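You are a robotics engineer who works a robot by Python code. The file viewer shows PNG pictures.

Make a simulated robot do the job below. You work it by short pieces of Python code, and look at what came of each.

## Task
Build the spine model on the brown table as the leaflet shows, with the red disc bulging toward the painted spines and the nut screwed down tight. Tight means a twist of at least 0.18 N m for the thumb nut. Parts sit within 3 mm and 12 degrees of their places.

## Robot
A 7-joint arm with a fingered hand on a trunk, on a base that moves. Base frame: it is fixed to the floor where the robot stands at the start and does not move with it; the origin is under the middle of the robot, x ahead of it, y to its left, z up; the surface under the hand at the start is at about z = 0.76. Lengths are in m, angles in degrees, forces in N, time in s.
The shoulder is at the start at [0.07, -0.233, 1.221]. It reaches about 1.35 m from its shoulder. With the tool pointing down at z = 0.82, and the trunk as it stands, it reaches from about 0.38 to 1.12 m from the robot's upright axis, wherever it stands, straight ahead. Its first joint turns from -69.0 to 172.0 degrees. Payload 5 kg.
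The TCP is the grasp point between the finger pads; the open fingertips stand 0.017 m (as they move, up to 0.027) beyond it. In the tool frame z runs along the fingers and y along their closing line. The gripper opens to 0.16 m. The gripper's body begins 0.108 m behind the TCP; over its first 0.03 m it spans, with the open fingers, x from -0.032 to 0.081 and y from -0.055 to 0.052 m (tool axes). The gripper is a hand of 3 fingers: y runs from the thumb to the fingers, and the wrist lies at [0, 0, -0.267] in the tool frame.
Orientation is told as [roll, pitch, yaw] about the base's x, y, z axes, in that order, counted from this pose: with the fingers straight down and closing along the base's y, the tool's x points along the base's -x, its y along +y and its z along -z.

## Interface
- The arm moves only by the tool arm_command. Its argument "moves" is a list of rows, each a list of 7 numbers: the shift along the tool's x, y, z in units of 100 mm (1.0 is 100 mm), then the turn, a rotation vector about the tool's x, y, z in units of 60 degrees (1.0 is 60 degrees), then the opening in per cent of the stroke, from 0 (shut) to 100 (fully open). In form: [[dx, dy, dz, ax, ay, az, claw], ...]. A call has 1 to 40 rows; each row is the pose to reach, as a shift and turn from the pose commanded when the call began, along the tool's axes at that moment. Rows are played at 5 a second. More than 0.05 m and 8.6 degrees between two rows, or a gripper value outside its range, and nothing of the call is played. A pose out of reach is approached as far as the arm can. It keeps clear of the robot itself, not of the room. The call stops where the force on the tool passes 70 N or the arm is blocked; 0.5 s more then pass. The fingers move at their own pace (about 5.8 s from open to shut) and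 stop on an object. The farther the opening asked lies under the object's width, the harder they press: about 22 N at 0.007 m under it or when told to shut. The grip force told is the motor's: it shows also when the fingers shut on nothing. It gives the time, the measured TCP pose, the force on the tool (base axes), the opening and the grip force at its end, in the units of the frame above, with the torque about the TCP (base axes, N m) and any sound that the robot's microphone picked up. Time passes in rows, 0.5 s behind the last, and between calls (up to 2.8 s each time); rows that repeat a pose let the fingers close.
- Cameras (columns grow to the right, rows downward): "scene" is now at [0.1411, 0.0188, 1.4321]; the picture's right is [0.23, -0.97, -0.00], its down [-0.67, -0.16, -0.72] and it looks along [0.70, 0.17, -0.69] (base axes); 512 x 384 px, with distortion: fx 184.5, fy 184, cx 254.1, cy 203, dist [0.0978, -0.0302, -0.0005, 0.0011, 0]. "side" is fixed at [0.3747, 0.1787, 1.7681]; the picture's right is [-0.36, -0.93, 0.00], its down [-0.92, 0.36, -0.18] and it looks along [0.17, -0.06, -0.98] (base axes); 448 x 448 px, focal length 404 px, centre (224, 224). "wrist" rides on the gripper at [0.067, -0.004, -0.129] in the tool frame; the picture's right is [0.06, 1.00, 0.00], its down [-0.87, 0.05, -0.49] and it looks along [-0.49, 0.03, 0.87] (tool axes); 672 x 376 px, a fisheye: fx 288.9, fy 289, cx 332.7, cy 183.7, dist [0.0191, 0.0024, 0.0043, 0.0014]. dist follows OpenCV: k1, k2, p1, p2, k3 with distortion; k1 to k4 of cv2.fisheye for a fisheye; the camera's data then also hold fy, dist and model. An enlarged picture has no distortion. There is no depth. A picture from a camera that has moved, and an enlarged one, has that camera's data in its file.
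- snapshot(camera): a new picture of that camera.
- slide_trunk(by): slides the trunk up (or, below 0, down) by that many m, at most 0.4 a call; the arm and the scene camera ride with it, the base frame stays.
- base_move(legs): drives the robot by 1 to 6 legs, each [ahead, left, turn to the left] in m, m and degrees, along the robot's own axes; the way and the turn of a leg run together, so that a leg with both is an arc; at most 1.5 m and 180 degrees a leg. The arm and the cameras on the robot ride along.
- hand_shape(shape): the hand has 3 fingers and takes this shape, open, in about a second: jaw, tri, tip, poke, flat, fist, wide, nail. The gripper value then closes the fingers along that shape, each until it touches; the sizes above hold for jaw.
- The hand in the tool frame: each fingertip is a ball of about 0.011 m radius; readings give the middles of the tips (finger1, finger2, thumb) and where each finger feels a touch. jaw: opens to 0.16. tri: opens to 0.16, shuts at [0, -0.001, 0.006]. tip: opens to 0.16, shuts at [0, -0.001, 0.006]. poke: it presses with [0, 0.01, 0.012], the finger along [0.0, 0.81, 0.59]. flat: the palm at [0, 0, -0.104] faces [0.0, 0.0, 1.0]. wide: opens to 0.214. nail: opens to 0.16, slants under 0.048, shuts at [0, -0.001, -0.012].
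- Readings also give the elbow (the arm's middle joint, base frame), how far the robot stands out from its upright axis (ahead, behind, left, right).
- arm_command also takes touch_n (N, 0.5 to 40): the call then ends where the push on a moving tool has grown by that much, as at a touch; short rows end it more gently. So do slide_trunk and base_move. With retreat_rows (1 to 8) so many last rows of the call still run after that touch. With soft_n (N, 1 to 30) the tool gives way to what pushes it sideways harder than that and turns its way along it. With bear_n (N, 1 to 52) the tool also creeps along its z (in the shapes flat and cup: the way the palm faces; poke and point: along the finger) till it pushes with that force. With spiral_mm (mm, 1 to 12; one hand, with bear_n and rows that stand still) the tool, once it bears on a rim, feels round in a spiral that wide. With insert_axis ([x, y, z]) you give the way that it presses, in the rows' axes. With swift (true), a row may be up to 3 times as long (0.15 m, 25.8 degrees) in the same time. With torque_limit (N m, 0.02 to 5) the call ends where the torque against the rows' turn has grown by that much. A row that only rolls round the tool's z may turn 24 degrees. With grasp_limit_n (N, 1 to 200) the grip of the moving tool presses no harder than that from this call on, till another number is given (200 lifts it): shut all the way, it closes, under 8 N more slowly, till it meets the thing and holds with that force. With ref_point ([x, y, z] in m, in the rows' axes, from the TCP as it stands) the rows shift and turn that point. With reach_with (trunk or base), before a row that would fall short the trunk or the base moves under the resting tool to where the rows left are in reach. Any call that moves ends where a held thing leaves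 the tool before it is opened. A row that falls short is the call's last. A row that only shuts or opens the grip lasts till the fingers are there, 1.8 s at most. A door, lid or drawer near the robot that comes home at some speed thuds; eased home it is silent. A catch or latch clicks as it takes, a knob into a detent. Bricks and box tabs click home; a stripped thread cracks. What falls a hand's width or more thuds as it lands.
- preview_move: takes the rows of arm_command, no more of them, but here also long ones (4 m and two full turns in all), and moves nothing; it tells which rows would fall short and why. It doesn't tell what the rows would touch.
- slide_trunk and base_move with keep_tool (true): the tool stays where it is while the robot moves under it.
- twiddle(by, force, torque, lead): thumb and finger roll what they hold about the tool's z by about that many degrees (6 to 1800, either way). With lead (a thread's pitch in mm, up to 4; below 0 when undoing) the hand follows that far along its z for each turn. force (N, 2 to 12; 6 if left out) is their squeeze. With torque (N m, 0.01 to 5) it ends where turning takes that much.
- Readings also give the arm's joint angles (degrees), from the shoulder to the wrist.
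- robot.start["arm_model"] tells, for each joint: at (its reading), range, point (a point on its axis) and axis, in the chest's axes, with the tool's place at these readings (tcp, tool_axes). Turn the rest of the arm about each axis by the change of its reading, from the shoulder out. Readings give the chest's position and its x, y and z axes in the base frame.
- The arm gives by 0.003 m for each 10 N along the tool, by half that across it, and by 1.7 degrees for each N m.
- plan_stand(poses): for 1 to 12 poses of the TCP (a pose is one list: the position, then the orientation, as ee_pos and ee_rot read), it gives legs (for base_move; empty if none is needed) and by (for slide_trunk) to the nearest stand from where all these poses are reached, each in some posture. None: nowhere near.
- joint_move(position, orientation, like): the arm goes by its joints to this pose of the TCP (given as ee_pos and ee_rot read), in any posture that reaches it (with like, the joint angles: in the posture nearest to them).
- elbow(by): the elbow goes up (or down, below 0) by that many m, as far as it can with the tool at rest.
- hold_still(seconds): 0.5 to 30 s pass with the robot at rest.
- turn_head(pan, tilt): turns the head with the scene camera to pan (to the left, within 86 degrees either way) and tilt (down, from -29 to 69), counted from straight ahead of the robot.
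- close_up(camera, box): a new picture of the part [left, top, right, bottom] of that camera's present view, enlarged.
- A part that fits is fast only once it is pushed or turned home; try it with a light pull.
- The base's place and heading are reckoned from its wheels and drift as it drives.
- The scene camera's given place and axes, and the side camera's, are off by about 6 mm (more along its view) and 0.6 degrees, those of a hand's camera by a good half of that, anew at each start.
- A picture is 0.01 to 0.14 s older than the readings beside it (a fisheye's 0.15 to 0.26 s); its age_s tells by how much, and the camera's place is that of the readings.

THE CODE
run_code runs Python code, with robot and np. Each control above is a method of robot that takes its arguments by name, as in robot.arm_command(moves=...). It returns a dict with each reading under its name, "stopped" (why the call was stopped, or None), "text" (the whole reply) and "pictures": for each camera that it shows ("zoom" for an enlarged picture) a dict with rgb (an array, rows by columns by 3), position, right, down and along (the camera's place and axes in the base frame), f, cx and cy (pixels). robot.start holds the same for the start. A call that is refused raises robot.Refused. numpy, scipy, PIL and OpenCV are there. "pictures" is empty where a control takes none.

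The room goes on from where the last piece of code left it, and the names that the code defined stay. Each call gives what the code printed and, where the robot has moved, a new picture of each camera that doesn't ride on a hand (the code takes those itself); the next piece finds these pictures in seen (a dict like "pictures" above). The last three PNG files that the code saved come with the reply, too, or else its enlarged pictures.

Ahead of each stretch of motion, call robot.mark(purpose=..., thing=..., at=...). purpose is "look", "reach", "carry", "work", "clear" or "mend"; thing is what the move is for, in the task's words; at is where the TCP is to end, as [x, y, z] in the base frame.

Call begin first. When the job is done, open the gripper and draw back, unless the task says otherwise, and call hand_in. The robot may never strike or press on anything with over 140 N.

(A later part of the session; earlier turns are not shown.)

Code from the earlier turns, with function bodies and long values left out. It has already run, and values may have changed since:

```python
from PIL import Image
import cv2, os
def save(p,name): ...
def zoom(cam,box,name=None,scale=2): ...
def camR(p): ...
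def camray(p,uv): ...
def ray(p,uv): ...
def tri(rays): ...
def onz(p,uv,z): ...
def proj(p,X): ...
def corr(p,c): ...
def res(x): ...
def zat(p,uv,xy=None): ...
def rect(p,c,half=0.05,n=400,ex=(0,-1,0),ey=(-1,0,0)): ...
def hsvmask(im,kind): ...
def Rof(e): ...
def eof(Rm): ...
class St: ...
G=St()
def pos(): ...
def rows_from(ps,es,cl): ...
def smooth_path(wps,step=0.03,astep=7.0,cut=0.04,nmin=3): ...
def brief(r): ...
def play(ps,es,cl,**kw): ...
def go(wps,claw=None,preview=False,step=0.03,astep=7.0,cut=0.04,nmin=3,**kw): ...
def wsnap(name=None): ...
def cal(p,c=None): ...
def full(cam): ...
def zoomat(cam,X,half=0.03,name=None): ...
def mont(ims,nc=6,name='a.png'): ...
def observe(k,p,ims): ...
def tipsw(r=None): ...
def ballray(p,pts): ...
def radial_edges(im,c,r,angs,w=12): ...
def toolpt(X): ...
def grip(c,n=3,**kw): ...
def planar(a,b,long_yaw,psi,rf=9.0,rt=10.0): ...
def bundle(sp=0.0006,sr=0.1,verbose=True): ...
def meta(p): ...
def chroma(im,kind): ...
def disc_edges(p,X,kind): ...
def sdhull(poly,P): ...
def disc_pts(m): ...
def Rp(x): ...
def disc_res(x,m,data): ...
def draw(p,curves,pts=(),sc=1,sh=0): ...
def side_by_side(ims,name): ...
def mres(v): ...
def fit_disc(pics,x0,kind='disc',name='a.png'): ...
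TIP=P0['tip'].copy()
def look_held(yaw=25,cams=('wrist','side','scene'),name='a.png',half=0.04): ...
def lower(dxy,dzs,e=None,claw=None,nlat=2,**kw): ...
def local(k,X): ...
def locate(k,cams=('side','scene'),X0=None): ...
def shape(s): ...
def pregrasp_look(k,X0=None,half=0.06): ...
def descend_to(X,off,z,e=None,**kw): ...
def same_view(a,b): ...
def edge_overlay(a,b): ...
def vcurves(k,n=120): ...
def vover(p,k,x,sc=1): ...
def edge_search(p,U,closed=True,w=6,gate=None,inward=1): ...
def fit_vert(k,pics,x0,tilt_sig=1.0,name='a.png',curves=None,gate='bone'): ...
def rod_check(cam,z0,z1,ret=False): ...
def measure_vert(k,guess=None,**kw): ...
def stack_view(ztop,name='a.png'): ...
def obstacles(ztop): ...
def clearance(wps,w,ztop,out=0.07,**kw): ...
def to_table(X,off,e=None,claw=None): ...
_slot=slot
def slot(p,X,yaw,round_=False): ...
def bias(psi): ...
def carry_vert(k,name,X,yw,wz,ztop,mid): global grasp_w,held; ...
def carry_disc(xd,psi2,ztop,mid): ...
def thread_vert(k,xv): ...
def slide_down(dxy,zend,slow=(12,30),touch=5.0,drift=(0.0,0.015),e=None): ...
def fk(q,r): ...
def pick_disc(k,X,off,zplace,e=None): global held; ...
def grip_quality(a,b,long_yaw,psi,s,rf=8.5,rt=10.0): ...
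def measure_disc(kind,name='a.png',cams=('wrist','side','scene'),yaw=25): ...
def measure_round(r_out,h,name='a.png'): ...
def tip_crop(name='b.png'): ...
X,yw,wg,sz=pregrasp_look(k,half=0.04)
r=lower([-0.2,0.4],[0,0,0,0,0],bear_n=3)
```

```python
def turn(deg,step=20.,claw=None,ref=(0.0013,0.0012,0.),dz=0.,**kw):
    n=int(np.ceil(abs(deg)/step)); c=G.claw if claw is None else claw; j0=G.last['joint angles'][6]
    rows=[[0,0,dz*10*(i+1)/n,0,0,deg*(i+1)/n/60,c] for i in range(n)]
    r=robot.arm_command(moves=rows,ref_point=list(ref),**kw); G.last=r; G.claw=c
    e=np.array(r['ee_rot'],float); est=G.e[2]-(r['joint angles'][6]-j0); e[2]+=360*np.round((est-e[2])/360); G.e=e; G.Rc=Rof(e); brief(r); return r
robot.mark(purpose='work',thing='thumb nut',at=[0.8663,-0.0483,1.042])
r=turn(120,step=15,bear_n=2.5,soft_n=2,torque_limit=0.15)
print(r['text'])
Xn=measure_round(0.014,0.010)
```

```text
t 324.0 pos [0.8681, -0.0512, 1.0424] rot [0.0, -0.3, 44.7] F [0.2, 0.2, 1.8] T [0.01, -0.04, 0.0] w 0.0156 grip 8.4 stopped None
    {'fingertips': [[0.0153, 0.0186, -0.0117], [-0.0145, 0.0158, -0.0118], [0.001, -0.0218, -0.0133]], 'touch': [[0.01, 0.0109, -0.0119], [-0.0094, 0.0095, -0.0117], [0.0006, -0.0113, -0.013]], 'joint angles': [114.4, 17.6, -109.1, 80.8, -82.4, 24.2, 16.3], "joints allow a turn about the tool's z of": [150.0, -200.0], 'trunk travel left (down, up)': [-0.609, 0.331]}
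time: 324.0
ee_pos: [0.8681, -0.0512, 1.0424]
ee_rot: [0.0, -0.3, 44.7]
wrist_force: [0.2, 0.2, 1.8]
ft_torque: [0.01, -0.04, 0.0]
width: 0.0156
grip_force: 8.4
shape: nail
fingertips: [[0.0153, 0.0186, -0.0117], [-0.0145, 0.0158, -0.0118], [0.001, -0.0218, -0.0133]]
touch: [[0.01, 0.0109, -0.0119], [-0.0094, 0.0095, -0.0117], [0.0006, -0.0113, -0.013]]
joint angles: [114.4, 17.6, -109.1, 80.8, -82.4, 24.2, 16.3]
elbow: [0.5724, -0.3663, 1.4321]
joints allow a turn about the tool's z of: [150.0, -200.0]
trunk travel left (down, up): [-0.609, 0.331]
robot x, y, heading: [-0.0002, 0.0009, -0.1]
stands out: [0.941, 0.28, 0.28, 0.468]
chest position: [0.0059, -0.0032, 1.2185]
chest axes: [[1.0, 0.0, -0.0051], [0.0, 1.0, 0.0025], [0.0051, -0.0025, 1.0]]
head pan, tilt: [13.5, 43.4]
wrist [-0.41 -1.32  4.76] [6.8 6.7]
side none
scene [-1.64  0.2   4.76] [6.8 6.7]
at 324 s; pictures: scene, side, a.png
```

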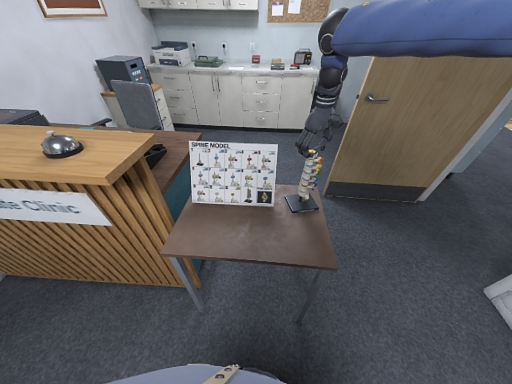

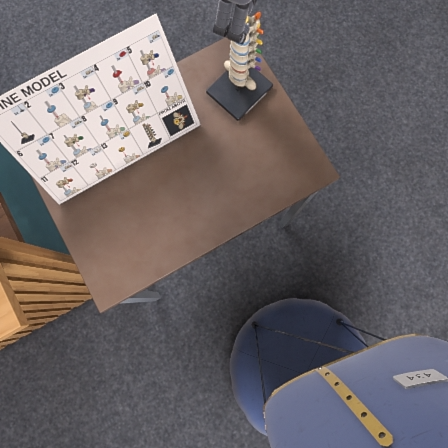

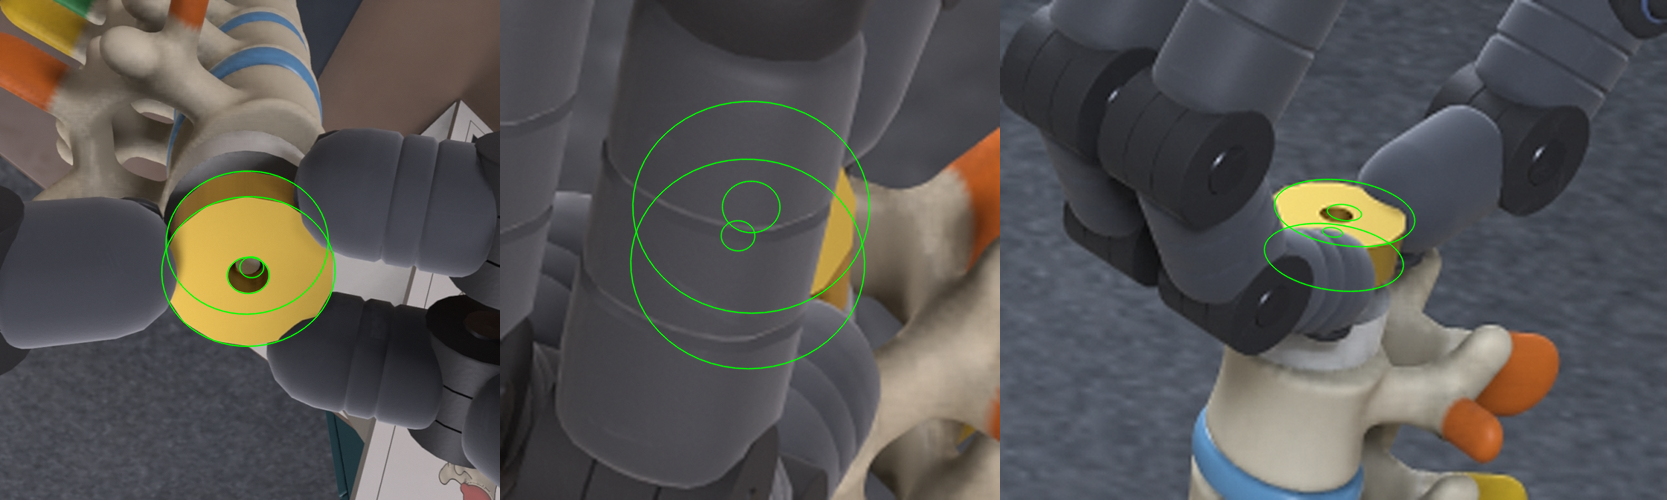

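```python
def nut_z(name='a.png',z0=0.003):
    X0=TIP+[0,0,z0]; ims=[]; out={}
    for cam in ('wrist','side','scene'):
        z=zoomat(cam,X0-[0,0,0.008],0.03 if cam!='wrist' else 0.04); p=cal(z); best=None
        ims.append(draw(p,[],(),500/p['rgb'].shape[0]))
        if cam=='wrist': continue
        for thr in (0.86,0.78,0.7,0.6,0.5):
            X,_,s_,im=_slot(p,X0,0,thr=thr)
            if X is not None and abs(s_[0]-6.9)<0.8 and abs(s_[1]-6.9)<0.8 and (best is None or abs(s_.mean()-6.8)<abs(best[1].mean()-6.8)): best=(X,s_)
        if best is None: print(cam,'none'); continue
        o,d=ray(p,proj(p,best[0])[0]); t=np.dot(TIP[:2]-o[:2],d[:2])/np.dot(d[:2],d[:2]); Y=o+d*t
        out[cam]=(Y-TIP)*1000; print(cam,'nut top - tip',np.round(out[cam],2))
    side_by_side(ims,name); return out
r=turn(138,step=20,dz=0.0,soft_n=2,torque_limit=0.1)
o=nut_z('a.png')
print(pos()+Rof(G.last['ee_rot'])@np.array([0.0013,0.0012,0]))
```

```text
t 326.4 pos [0.8659, -0.0525, 1.0433] rot [0.0, 0.2, -93.4] F [-1.2, 2.0, 1.0] T [0.0, -0.07, 0.03] w 0.0148 grip 8.1 stopped None
    {'fingertips': [[0.0142, 0.018, -0.0109], [-0.0145, 0.0158, -0.0118], [0.001, -0.0218, -0.0133]], 'touch': [[0.0101, 0.0108, -0.011], [-0.0102, 0.0106, -0.0118], [0.0003, -0.0122, -0.0127]], 'joint angles': [112.8, 18.3, -106.1, 80.7, -84.9, 22.4, 153.8], "joints allow a turn about the tool's z of": [10.0, -340.0], 'trunk travel left (down, up)': [-0.609, 0.331]}
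side none
scene none
[ 0.8672 -0.0513  1.0433]
at 326 s; pictures: scene, side, a.png
```

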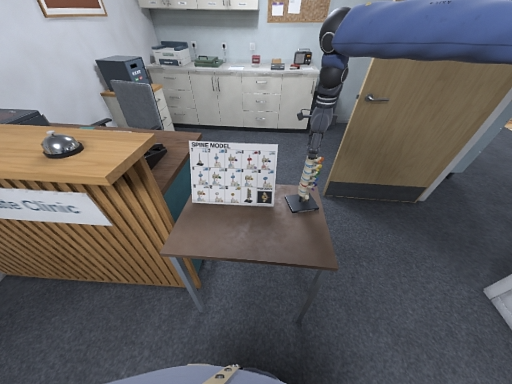

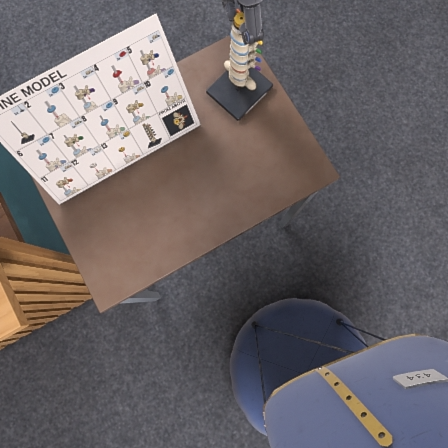

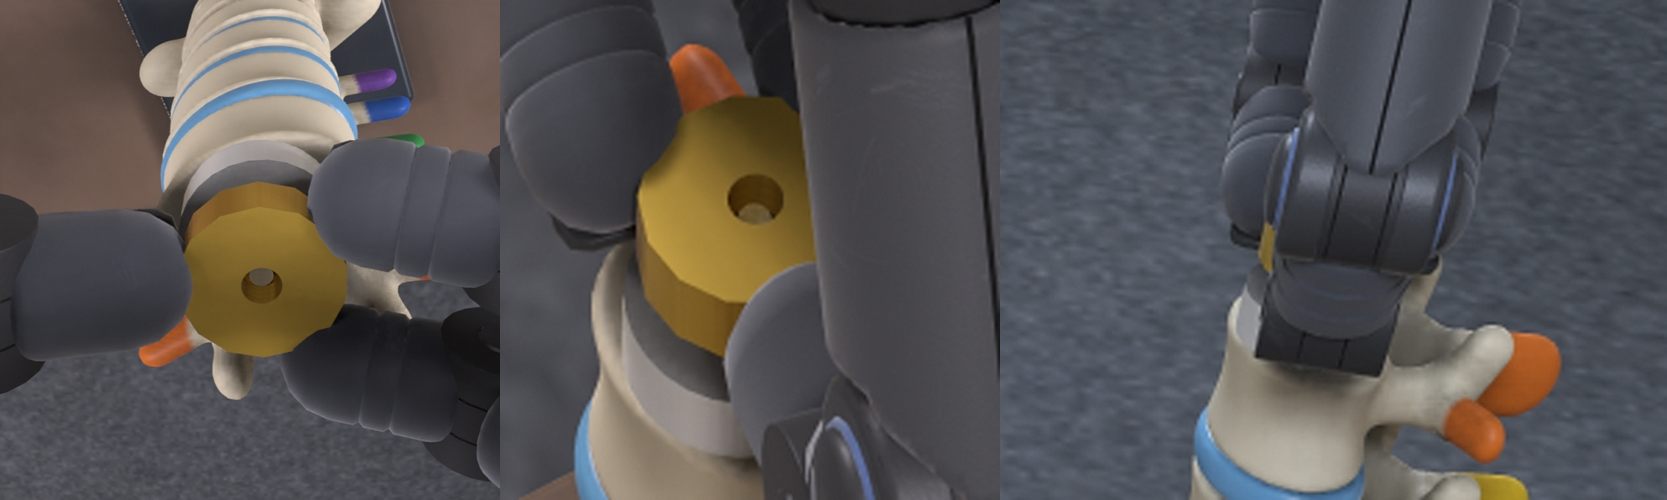

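```python
def wind_back(deg,copen=17,dz=0.,close=False,ref=(0.0013,0.0012,0.),**kw):
    n=int(np.ceil(abs(deg)/23.)); psi=G.e[2]+deg
    rows=[[0,0,0,0,0,0,copen]]+[[0,0,0,0,0,-deg*(i+1)/n/60,copen] for i in range(n)]
    if close: rows+=[[0,0,dz*10,0,0,-deg/60,0]]
    r=robot.arm_command(moves=rows,ref_point=list(ref),**kw); G.last=r; G.claw=rows[-1][-1]
    e=np.array(r['ee_rot'],float); e[2]+=360*np.round((psi-e[2])/360); G.e=e; G.Rc=Rof(e); brief(r)
    print('axis',pos()+Rof(r['ee_rot'])@np.array(ref)); return r
r=wind_back(280)
o=nut_z('a.png')
```

```text
t 330.7 pos [0.8668, -0.0507, 1.0412] rot [0.0, 0.2, -173.1] F [0.2, -0.1, -0.6] T [-0.01, 0.0, 0.01] w 0.0272 grip 0.1 stopped None
    {'fingertips': [[0.015, 0.0244, -0.0121], [-0.015, 0.0237, -0.0114], [-0.0002, -0.0269, -0.012]], 'joint angles': [133.7, 5.3, -146.5, 88.2, -39.9, 44.4, -105.9], "joints allow a turn about the tool's z of": [290.0, -60.0], 'trunk travel left (down, up)': [-0.609, 0.331]}
axis [ 0.8682 -0.0517  1.0412]
side nut top - tip [0.01 0.01 3.57]
scene nut top - tip [0.   0.01 3.55]
at 331 s; pictures: scene, side, a.png
```

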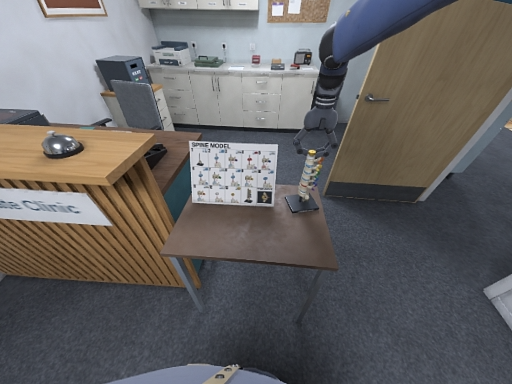

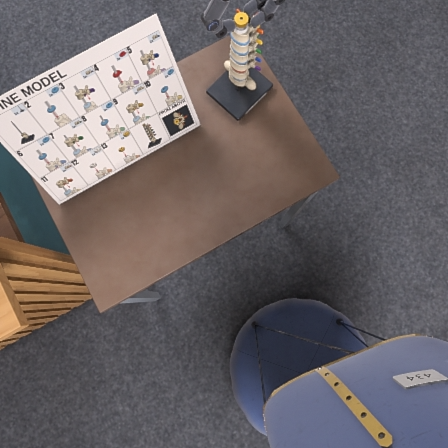

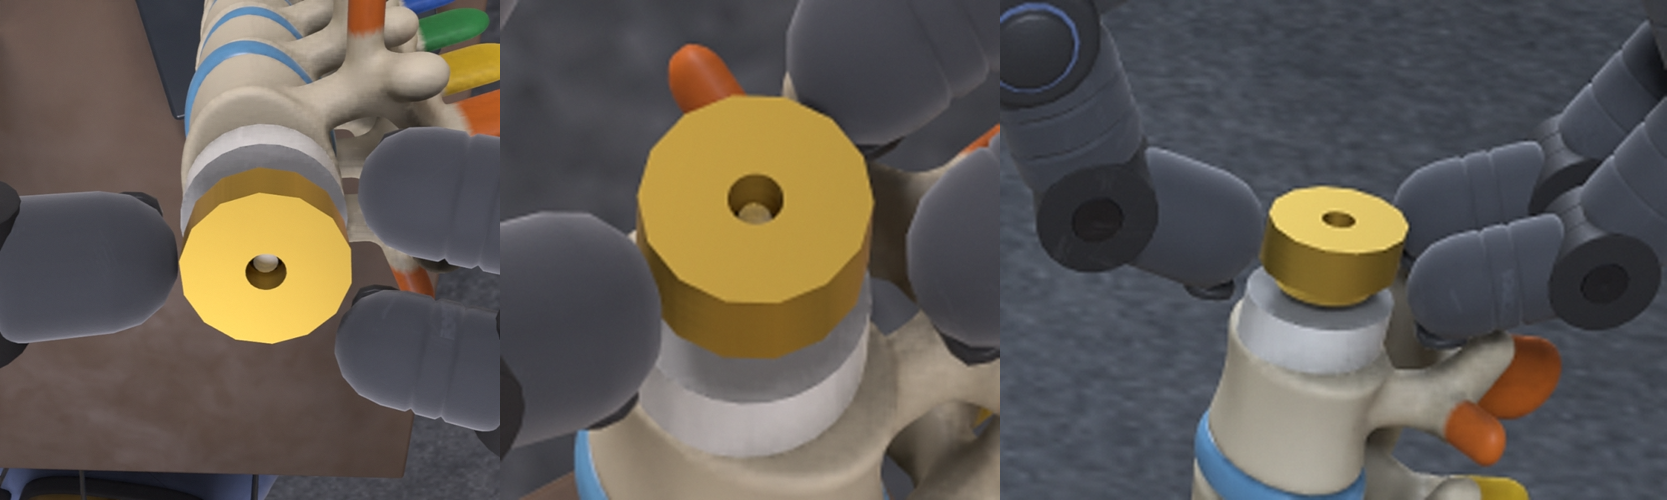

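```python
from scipy.optimize import least_squares
WC=np.array([0.067,-0.004,-0.129]); WR=np.array([[0.06,1.0,0.0],[-0.87,0.05,-0.49],[-0.49,0.03,0.87]]).T
u_,s_,vt_=np.linalg.svd(WR); WR=u_@vt_
Kw=np.array([[288.9,0,332.7],[0,289,183.7],[0,0,1]]); Dw=np.array([0.0191,0.0024,0.0043,0.0014])
def wproj(P):
    Q=((np.atleast_2d(P)-WC)@WR).reshape(-1,1,3); return cv2.fisheye.projectPoints(Q,np.zeros(3),np.zeros(3),Kw,Dw)[0].reshape(-1,2)
def nut_px(w,show=None):
    u=wproj([0.0013,0.0012,-0.0155])[0]; x0,y0=int(u[0])-60,int(u[1])-60
    im=cv2.resize(w['rgb'][y0:y0+120,x0:x0+120],None,fx=5,fy=5,interpolation=cv2.INTER_CUBIC)
    return im,(x0,y0)
w_=wsnap()
a,o1=nut_px(wg); b,o2=nut_px(w_)
for im in (a,b):
    for k in range(0,600,50):
        cv2.line(im,(k,0),(k,8),(255,0,0),1); cv2.line(im,(0,k),(8,k),(255,0,0),1)
side_by_side([a,b],'a.png'); print(o1)
print(wproj([[0.0013,0.0012,-0.0155],[0.0023,0.0012,-0.0155],[0.0013,0.0022,-0.0155],[0.0013,0.0012,-0.0145]])*5)
```

```text
(275, 127)
[[1676.909   937.2974]
 [1677.6125  927.7557]
 [1687.8891  937.8543]
 [1676.8121  931.8058]]
at 331 s; pictures: a.png
```

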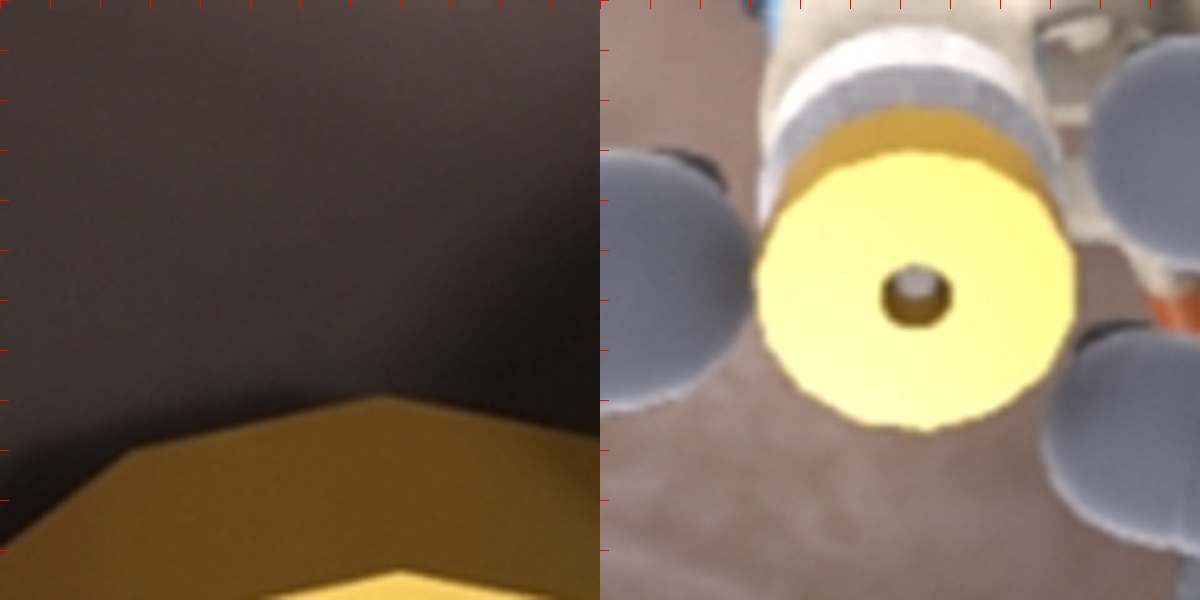

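```python
def sphere_outline(C,r):
    v=np.array(C)-WC; d=np.linalg.norm(v); v/=d; a=np.cross(v,[0,1,0]); a/=np.linalg.norm(a); b=np.cross(v,a); t=np.linspace(0,2*np.pi,60)
    rr=r*np.sqrt(1-(r/d)**2); return WC+v*(d-r*r/d)+rr*(np.outer(np.cos(t),a)+np.outer(np.sin(t),b))
def hand_overlay(nut,sh=(0,0),name='a.png'):
    w_=wsnap(); b,o=nut_px(w_); t=np.linspace(0,2*np.pi,60); c=np.c_[np.cos(t),np.sin(t),0*t]
    Cs=[sphere_outline(f,r_) for f,r_ in zip(G.last['fingertips'],(0.0108,0.0108,0.0118))]+[np.array(nut)+c*0.014,np.array(nut)+c*0.0033]
    for Cv in Cs: cv2.polylines(b,[np.round((wproj(Cv)-o+0.5)*5+sh).astype(np.int32)],True,(0,255,0),1,cv2.LINE_AA)
    Image.fromarray(b).resize((900,900)).save(name)
hand_overlay([0.0013,0.0012,-0.016])
```

```text
at 331 s; pictures: a.png
```

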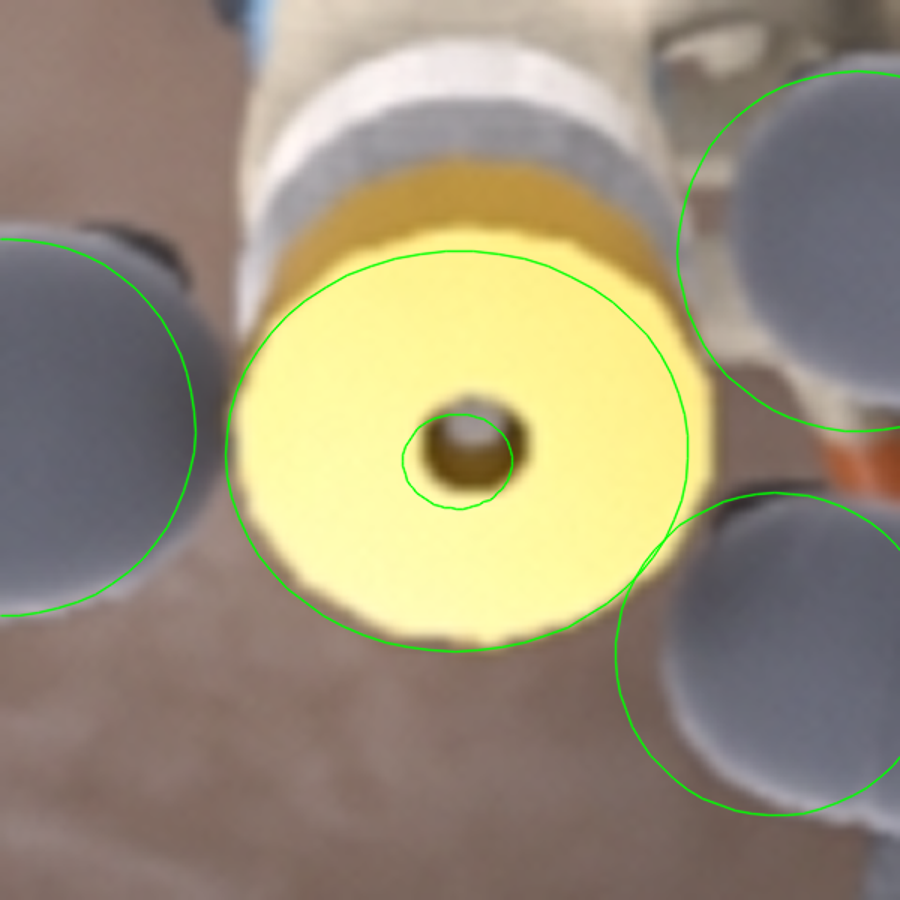

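```python
def grip_centre(r=None):
    F=np.array((r or G.last)['fingertips'])[:,:2]
    s=least_squares(lambda q: np.linalg.norm(F-q[:2],axis=1)-q[2]-np.array([0,0,0.001]),[0,0,0.022]); return s.x
def regrip(dx,dy,dz,n=2,**kw):
    r=robot.arm_command(moves=[[dx/100,dy/100,dz/100,0,0,0,0]]*n,**kw); G.last=r; G.claw=0; brief(r); print('centre',np.round(grip_centre()*1000,2)); return r
r=regrip(0.8,-1.2,-0.8,n=3,soft_n=2)
o=nut_z('a.png')
```

```text
t 331.8 pos [0.8667, -0.0496, 1.0428] rot [0.0, 0.1, -173.2] F [-1.5, 0.1, -0.2] T [-0.02, -0.01, 0.05] w 0.0179 grip 8.0 stopped None
    {'mean force': [-0.62, -0.97, 0.22], 'fingertips': [[0.015, 0.0193, -0.0126], [-0.0151, 0.0182, -0.0117], [-0.0003, -0.022, -0.014]], 'touch': [[0.0094, 0.0124, -0.0111], [-0.0096, 0.01, -0.0114], [0.0014, -0.0121, -0.0127]], 'joint angles': [133.7, 5.2, -146.4, 88.1, -39.9, 44.5, -105.8], "joints allow a turn about the tool's z of": [290.0, -60.0], 'trunk travel left (down, up)': [-0.609, 0.331]}
centre [ 0.57  1.72 22.74]
side nut top - tip [0.01 0.01 3.57]
scene nut top - tip [0.01 0.09 3.5 ]
at 332 s; pictures: scene, side, a.png
```

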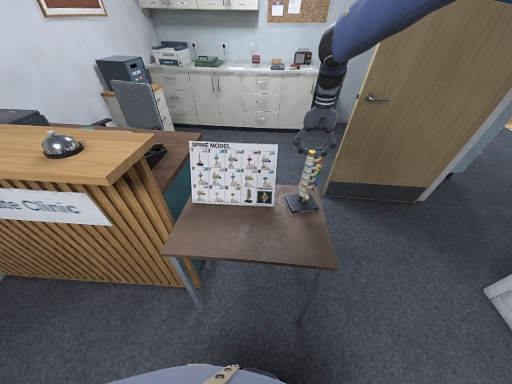

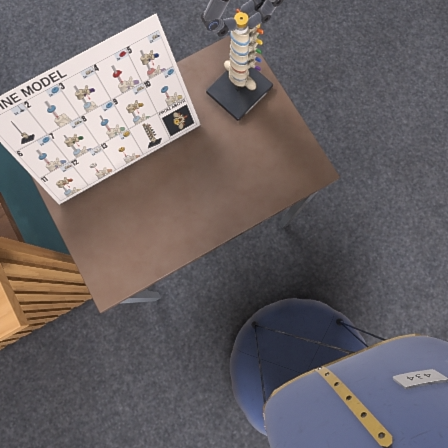

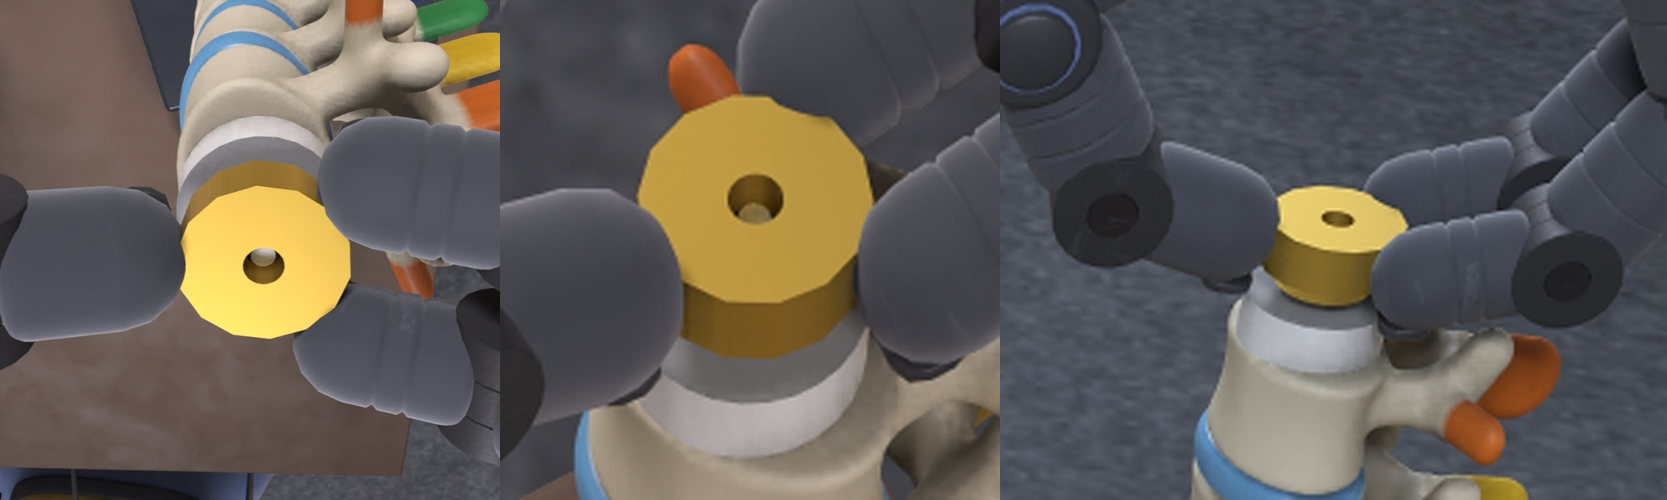

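```python
ref=(0.0006,0.0012,0.)
r=turn(280,step=20,dz=0.0008,ref=ref,soft_n=2,torque_limit=0.1)
print('centre',np.round(grip_centre()*1000,2),'axis',pos()+Rof(r['ee_rot'])@np.array(ref))
if not r['stopped']:
    r=wind_back(280,ref=ref)
    hand_overlay([0.0006,0.0012,-0.015],sh=(29,-12),name='b.png')
o=nut_z('a.png')
```

```text
t 336.2 pos [0.8665, -0.0511, 1.0416] rot [0.0, 0.0, -93.4] F [-1.1, 0.0, 0.7] T [0.04, -0.01, 0.04] w 0.0163 grip 7.5 stopped None
    {'fingertips': [[0.0141, 0.0178, -0.0117], [-0.0151, 0.0167, -0.0126], [-0.0002, -0.0218, -0.0135]], 'touch': [[0.0092, 0.0118, -0.0129], [-0.0097, 0.0107, -0.0121], [0.0011, -0.0119, -0.0127]], 'joint angles': [112.8, 18.2, -106.3, 80.7, -84.9, 22.4, 153.8], "joints allow a turn about the tool's z of": [10.0, -340.0], 'trunk travel left (down, up)': [-0.609, 0.331]}
centre [ 0.11  1.03 21.84] axis [ 0.8677 -0.0506  1.0416]
t 340.3 pos [0.8683, -0.0497, 1.0427] rot [0.1, 0.1, -172.9] F [0.1, 0.2, -0.1] T [-0.01, 0.03, -0.01] w 0.0259 grip 0.1 stopped None
    {'fingertips': [[0.0146, 0.0229, -0.0118], [-0.0149, 0.0239, -0.0114], [0.0, -0.0263, -0.0126]], 'joint angles': [133.6, 5.2, -146.4, 87.8, -40.1, 44.7, -106.4], "joints allow a turn about the tool's z of": [290.0, -60.0], 'trunk travel left (down, up)': [-0.609, 0.331]}
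axis [ 0.869  -0.0508  1.0427]
side nut top - tip [0.01 0.02 2.82]
scene nut top - tip [0.01 0.1  2.83]
at 340 s; pictures: scene, side, b.png, a.png
```

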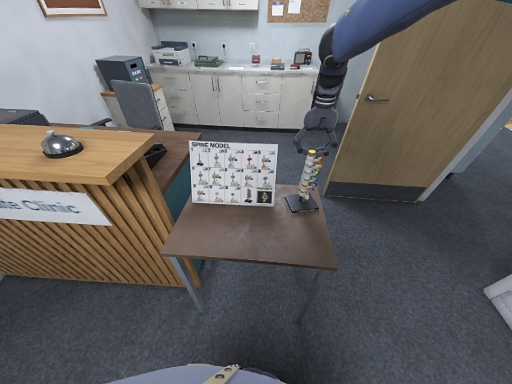

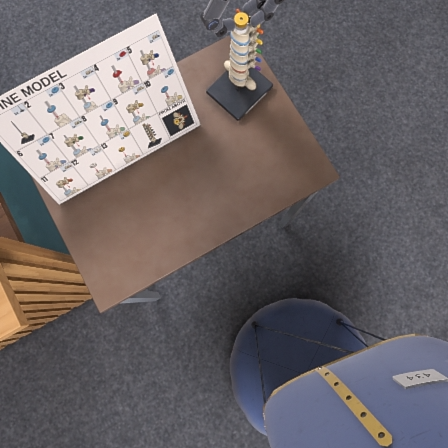

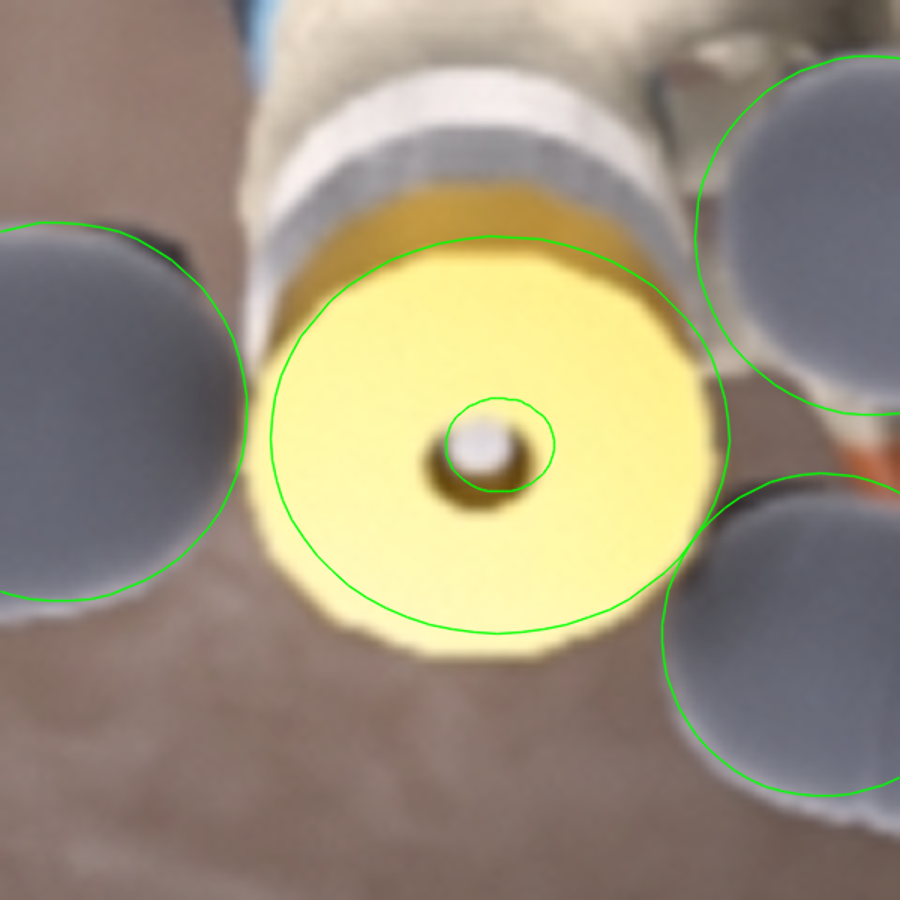

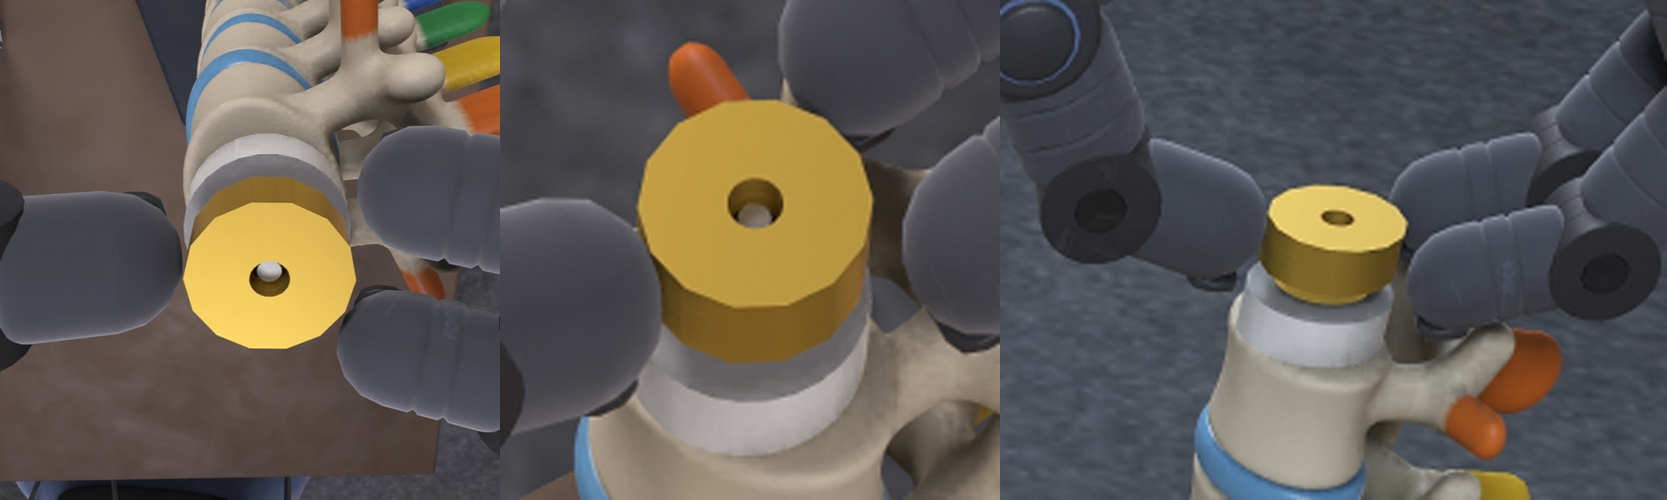

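```python
r=regrip(-0.5,-1.0,0.3,n=2,soft_n=2)
if len(r.get('touch',[]))==3 and all(t is not None for t in r['touch']):
    ref=(0.0003,0.0010,0.)
    r=turn(280,step=20,dz=0.0005,ref=ref,soft_n=2,torque_limit=0.1)
    print('centre',np.round(grip_centre()*1000,2),'axis',pos()+Rof(r['ee_rot'])@np.array(ref))
    if not r['stopped']:
        r=wind_back(280,ref=ref)
        hand_overlay([0.0003,0.0010,-0.0145],sh=(29,-12),name='b.png')
o=nut_z('a.png')
```

```text
t 341.2 pos [0.866, -0.0502, 1.0411] rot [0.1, 0.0, -173.1] F [-0.6, -0.7, 0.4] T [-0.03, 0.02, 0.01] w 0.0194 grip 7.7 stopped None
    {'fingertips': [[0.0151, 0.0188, -0.012], [-0.015, 0.0186, -0.0124], [-0.0004, -0.0224, -0.0141]], 'touch': [[0.0082, 0.0134, -0.0117], [-0.0095, 0.0121, -0.012], [0.0014, -0.0125, -0.0145]], 'joint angles': [133.6, 5.2, -146.3, 87.8, -40.2, 44.6, -106.0], "joints allow a turn about the tool's z of": [290.0, -60.0], 'trunk travel left (down, up)': [-0.609, 0.331]}
centre [ 0.16  1.47 22.88]
t 345.6 pos [0.8656, -0.0514, 1.0412] rot [-0.2, 0.2, -93.5] F [-2.6, 1.8, 1.1] T [-0.01, -0.03, 0.03] w 0.0169 grip 8.1 stopped None
    {'fingertips': [[0.015, 0.0186, -0.0117], [-0.015, 0.0188, -0.0119], [-0.0003, -0.0222, -0.0136]], 'touch': [[0.0082, 0.0131, -0.0122], [-0.0085, 0.0116, -0.0116], [0.0002, -0.0131, -0.0129]], 'joint angles': [112.7, 18.1, -106.3, 80.5, -84.9, 22.6, 154.0], "joints allow a turn about the tool's z of": [10.0, -340.0], 'trunk travel left (down, up)': [-0.609, 0.331]}
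centre [-0.11  1.57 22.77] axis [ 0.8666 -0.0512  1.0412]
t 349.5 pos [0.8663, -0.0492, 1.041] rot [0.1, -0.1, -173.0] F [0.7, -1.0, -0.8] T [-0.01, 0.0, 0.0] w 0.0267 grip 0.1 stopped None
    {'fingertips': [[0.0155, 0.0243, -0.0118], [-0.0154, 0.0241, -0.0116], [0.0006, -0.0265, -0.0136]], 'joint angles': [133.7, 4.9, -147.1, 88.0, -39.0, 44.9, -105.7], "joints allow a turn about the tool's z of": [290.0, -60.0], 'trunk travel left (down, up)': [-0.609, 0.331]}
axis [ 0.8667 -0.0502  1.041 ]
side nut top - tip [0.01 0.01 2.  ]
scene nut top - tip [0.02 0.18 1.98]
at 350 s; pictures: scene, side, b.png, a.png
```

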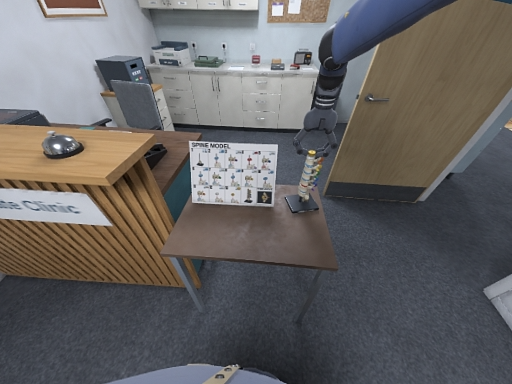

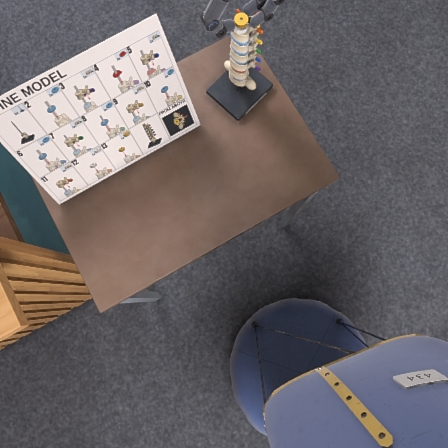

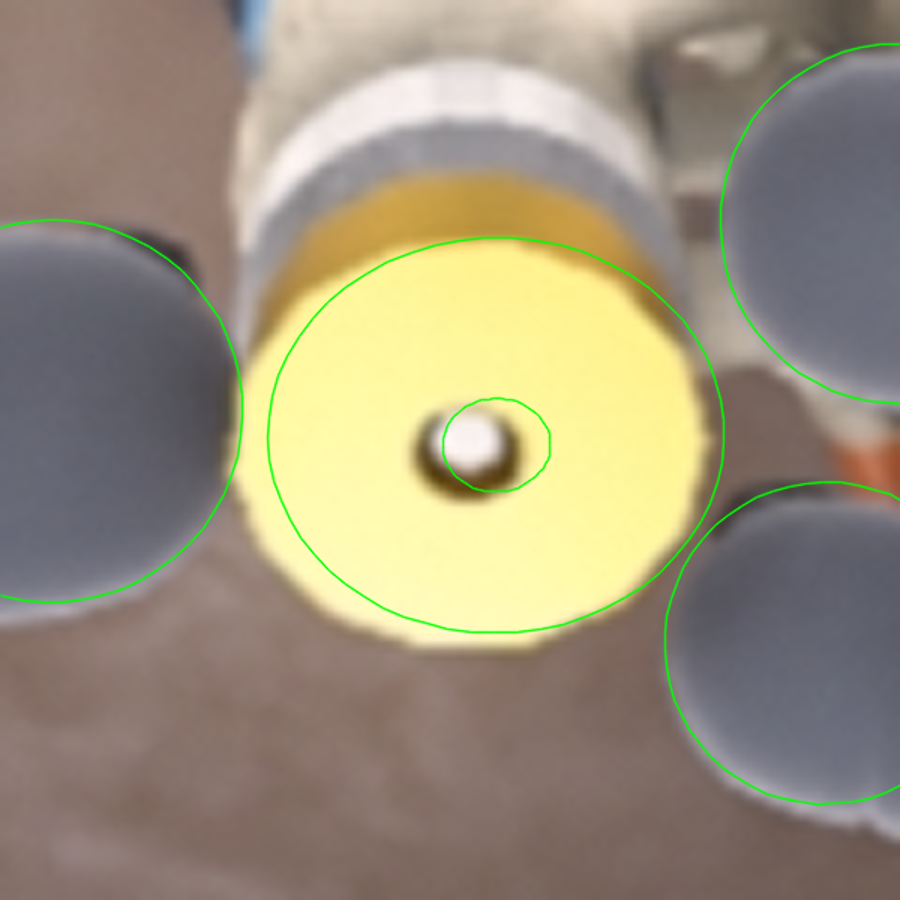

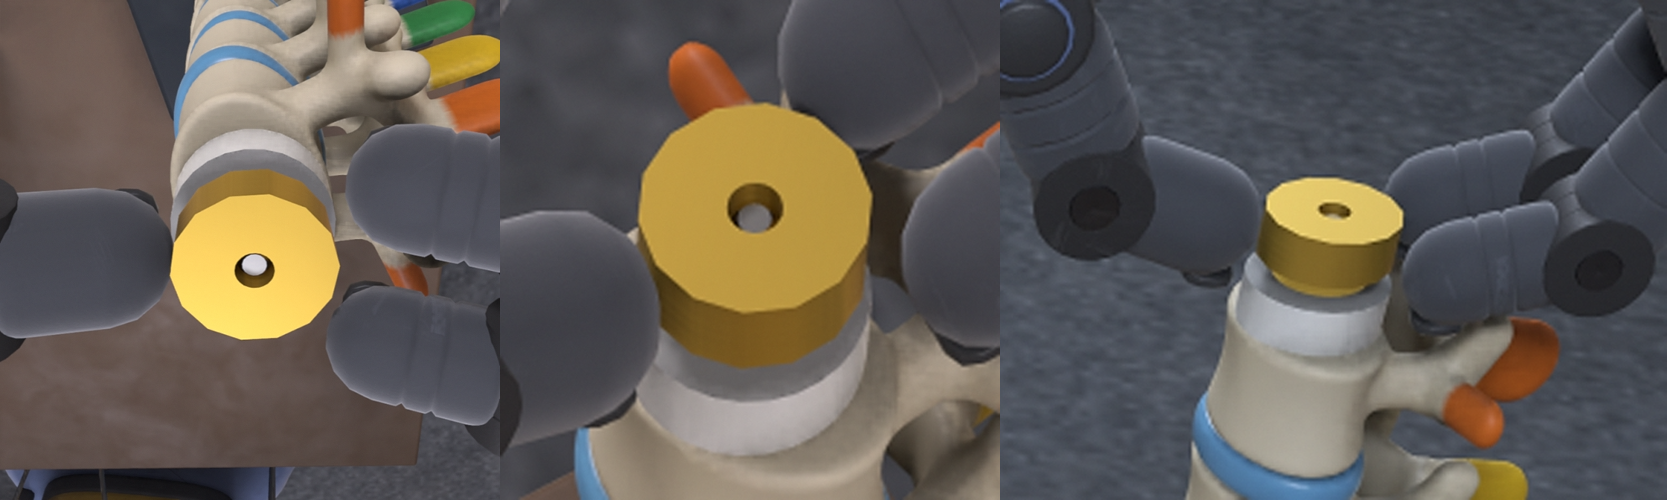

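```python
r=regrip(-0.3,-1.5,0.0,n=2,soft_n=2)
if len(r.get('touch',[]))==3 and all(t is not None for t in r['touch']):
    ref=(0.0002,0.0012,0.)
    r=turn(280,step=16,dz=0.0004,ref=ref,soft_n=2,torque_limit=0.1)
    print('centre',np.round(grip_centre()*1000,2),'axis',pos()+Rof(r['ee_rot'])@np.array(ref))
    if not r['stopped']:
        r=wind_back(270,ref=ref,copen=18)
        hand_overlay([0.0003,0.0010,-0.014],sh=(29,-12),name='b.png')
o=nut_z('a.png',0.0015)
```

```text
t 350.4 pos [0.8659, -0.0487, 1.0414] rot [0.0, 0.0, -173.1] F [0.0, 0.5, 0.2] T [0.03, -0.02, -0.01] w 0.019 grip 5.5 stopped None
    {'fingertips': [[0.0155, 0.0201, -0.0121], [-0.0149, 0.0185, -0.0124], [-0.0006, -0.0226, -0.0128]], 'touch': [[0.0101, 0.0116, -0.0122], [-0.0076, 0.012, -0.0123], [-0.001, -0.0117, -0.0125]], 'joint angles': [133.7, 4.9, -147.0, 88.0, -39.0, 44.9, -105.5], "joints allow a turn about the tool's z of": [290.0, -60.0], 'trunk travel left (down, up)': [-0.609, 0.331]}
centre [ 1.23  1.65 23.32]
t 354.8 pos [0.8672, -0.0508, 1.0395] rot [0.1, 0.1, -93.3] F [-1.2, -1.1, -0.7] T [-0.02, 0.0, 0.03] w 0.017 grip 8.0 stopped None
    {'fingertips': [[0.0151, 0.0176, -0.0121], [-0.0156, 0.0168, -0.0128], [0.0004, -0.0218, -0.0136]], 'touch': [[0.0109, 0.0113, -0.0122], [-0.0103, 0.0102, -0.0124], [-0.0003, -0.012, -0.0134]], 'joint angles': [112.5, 18.3, -106.0, 80.8, -84.9, 22.1, 153.8], "joints allow a turn about the tool's z of": [10.0, -340.0], 'trunk travel left (down, up)': [-0.609, 0.331]}
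centre [ 0.16  1.3  22.11] axis [ 0.8684 -0.0507  1.0395]
t 358.7 pos [0.8672, -0.0495, 1.0406] rot [0.1, -0.2, 176.9] F [-0.8, 0.4, -0.1] T [-0.02, 0.01, 0.01] w 0.0271 grip 0.0 stopped None
    {'fingertips': [[0.0145, 0.0246, -0.0123], [-0.0154, 0.0257, -0.0125], [-0.0004, -0.0276, -0.0127]], 'joint angles': [133.5, 5.1, -146.6, 87.7, -39.9, 44.9, -96.2], "joints allow a turn about the tool's z of": [280.0, -70.0], 'trunk travel left (down, up)': [-0.609, 0.331]}
axis [ 0.8673 -0.0507  1.0406]
side nut top - tip [0.01 0.01 1.18]
scene nut top - tip [0.   0.03 1.39]
at 359 s; pictures: scene, side, b.png, a.png
```

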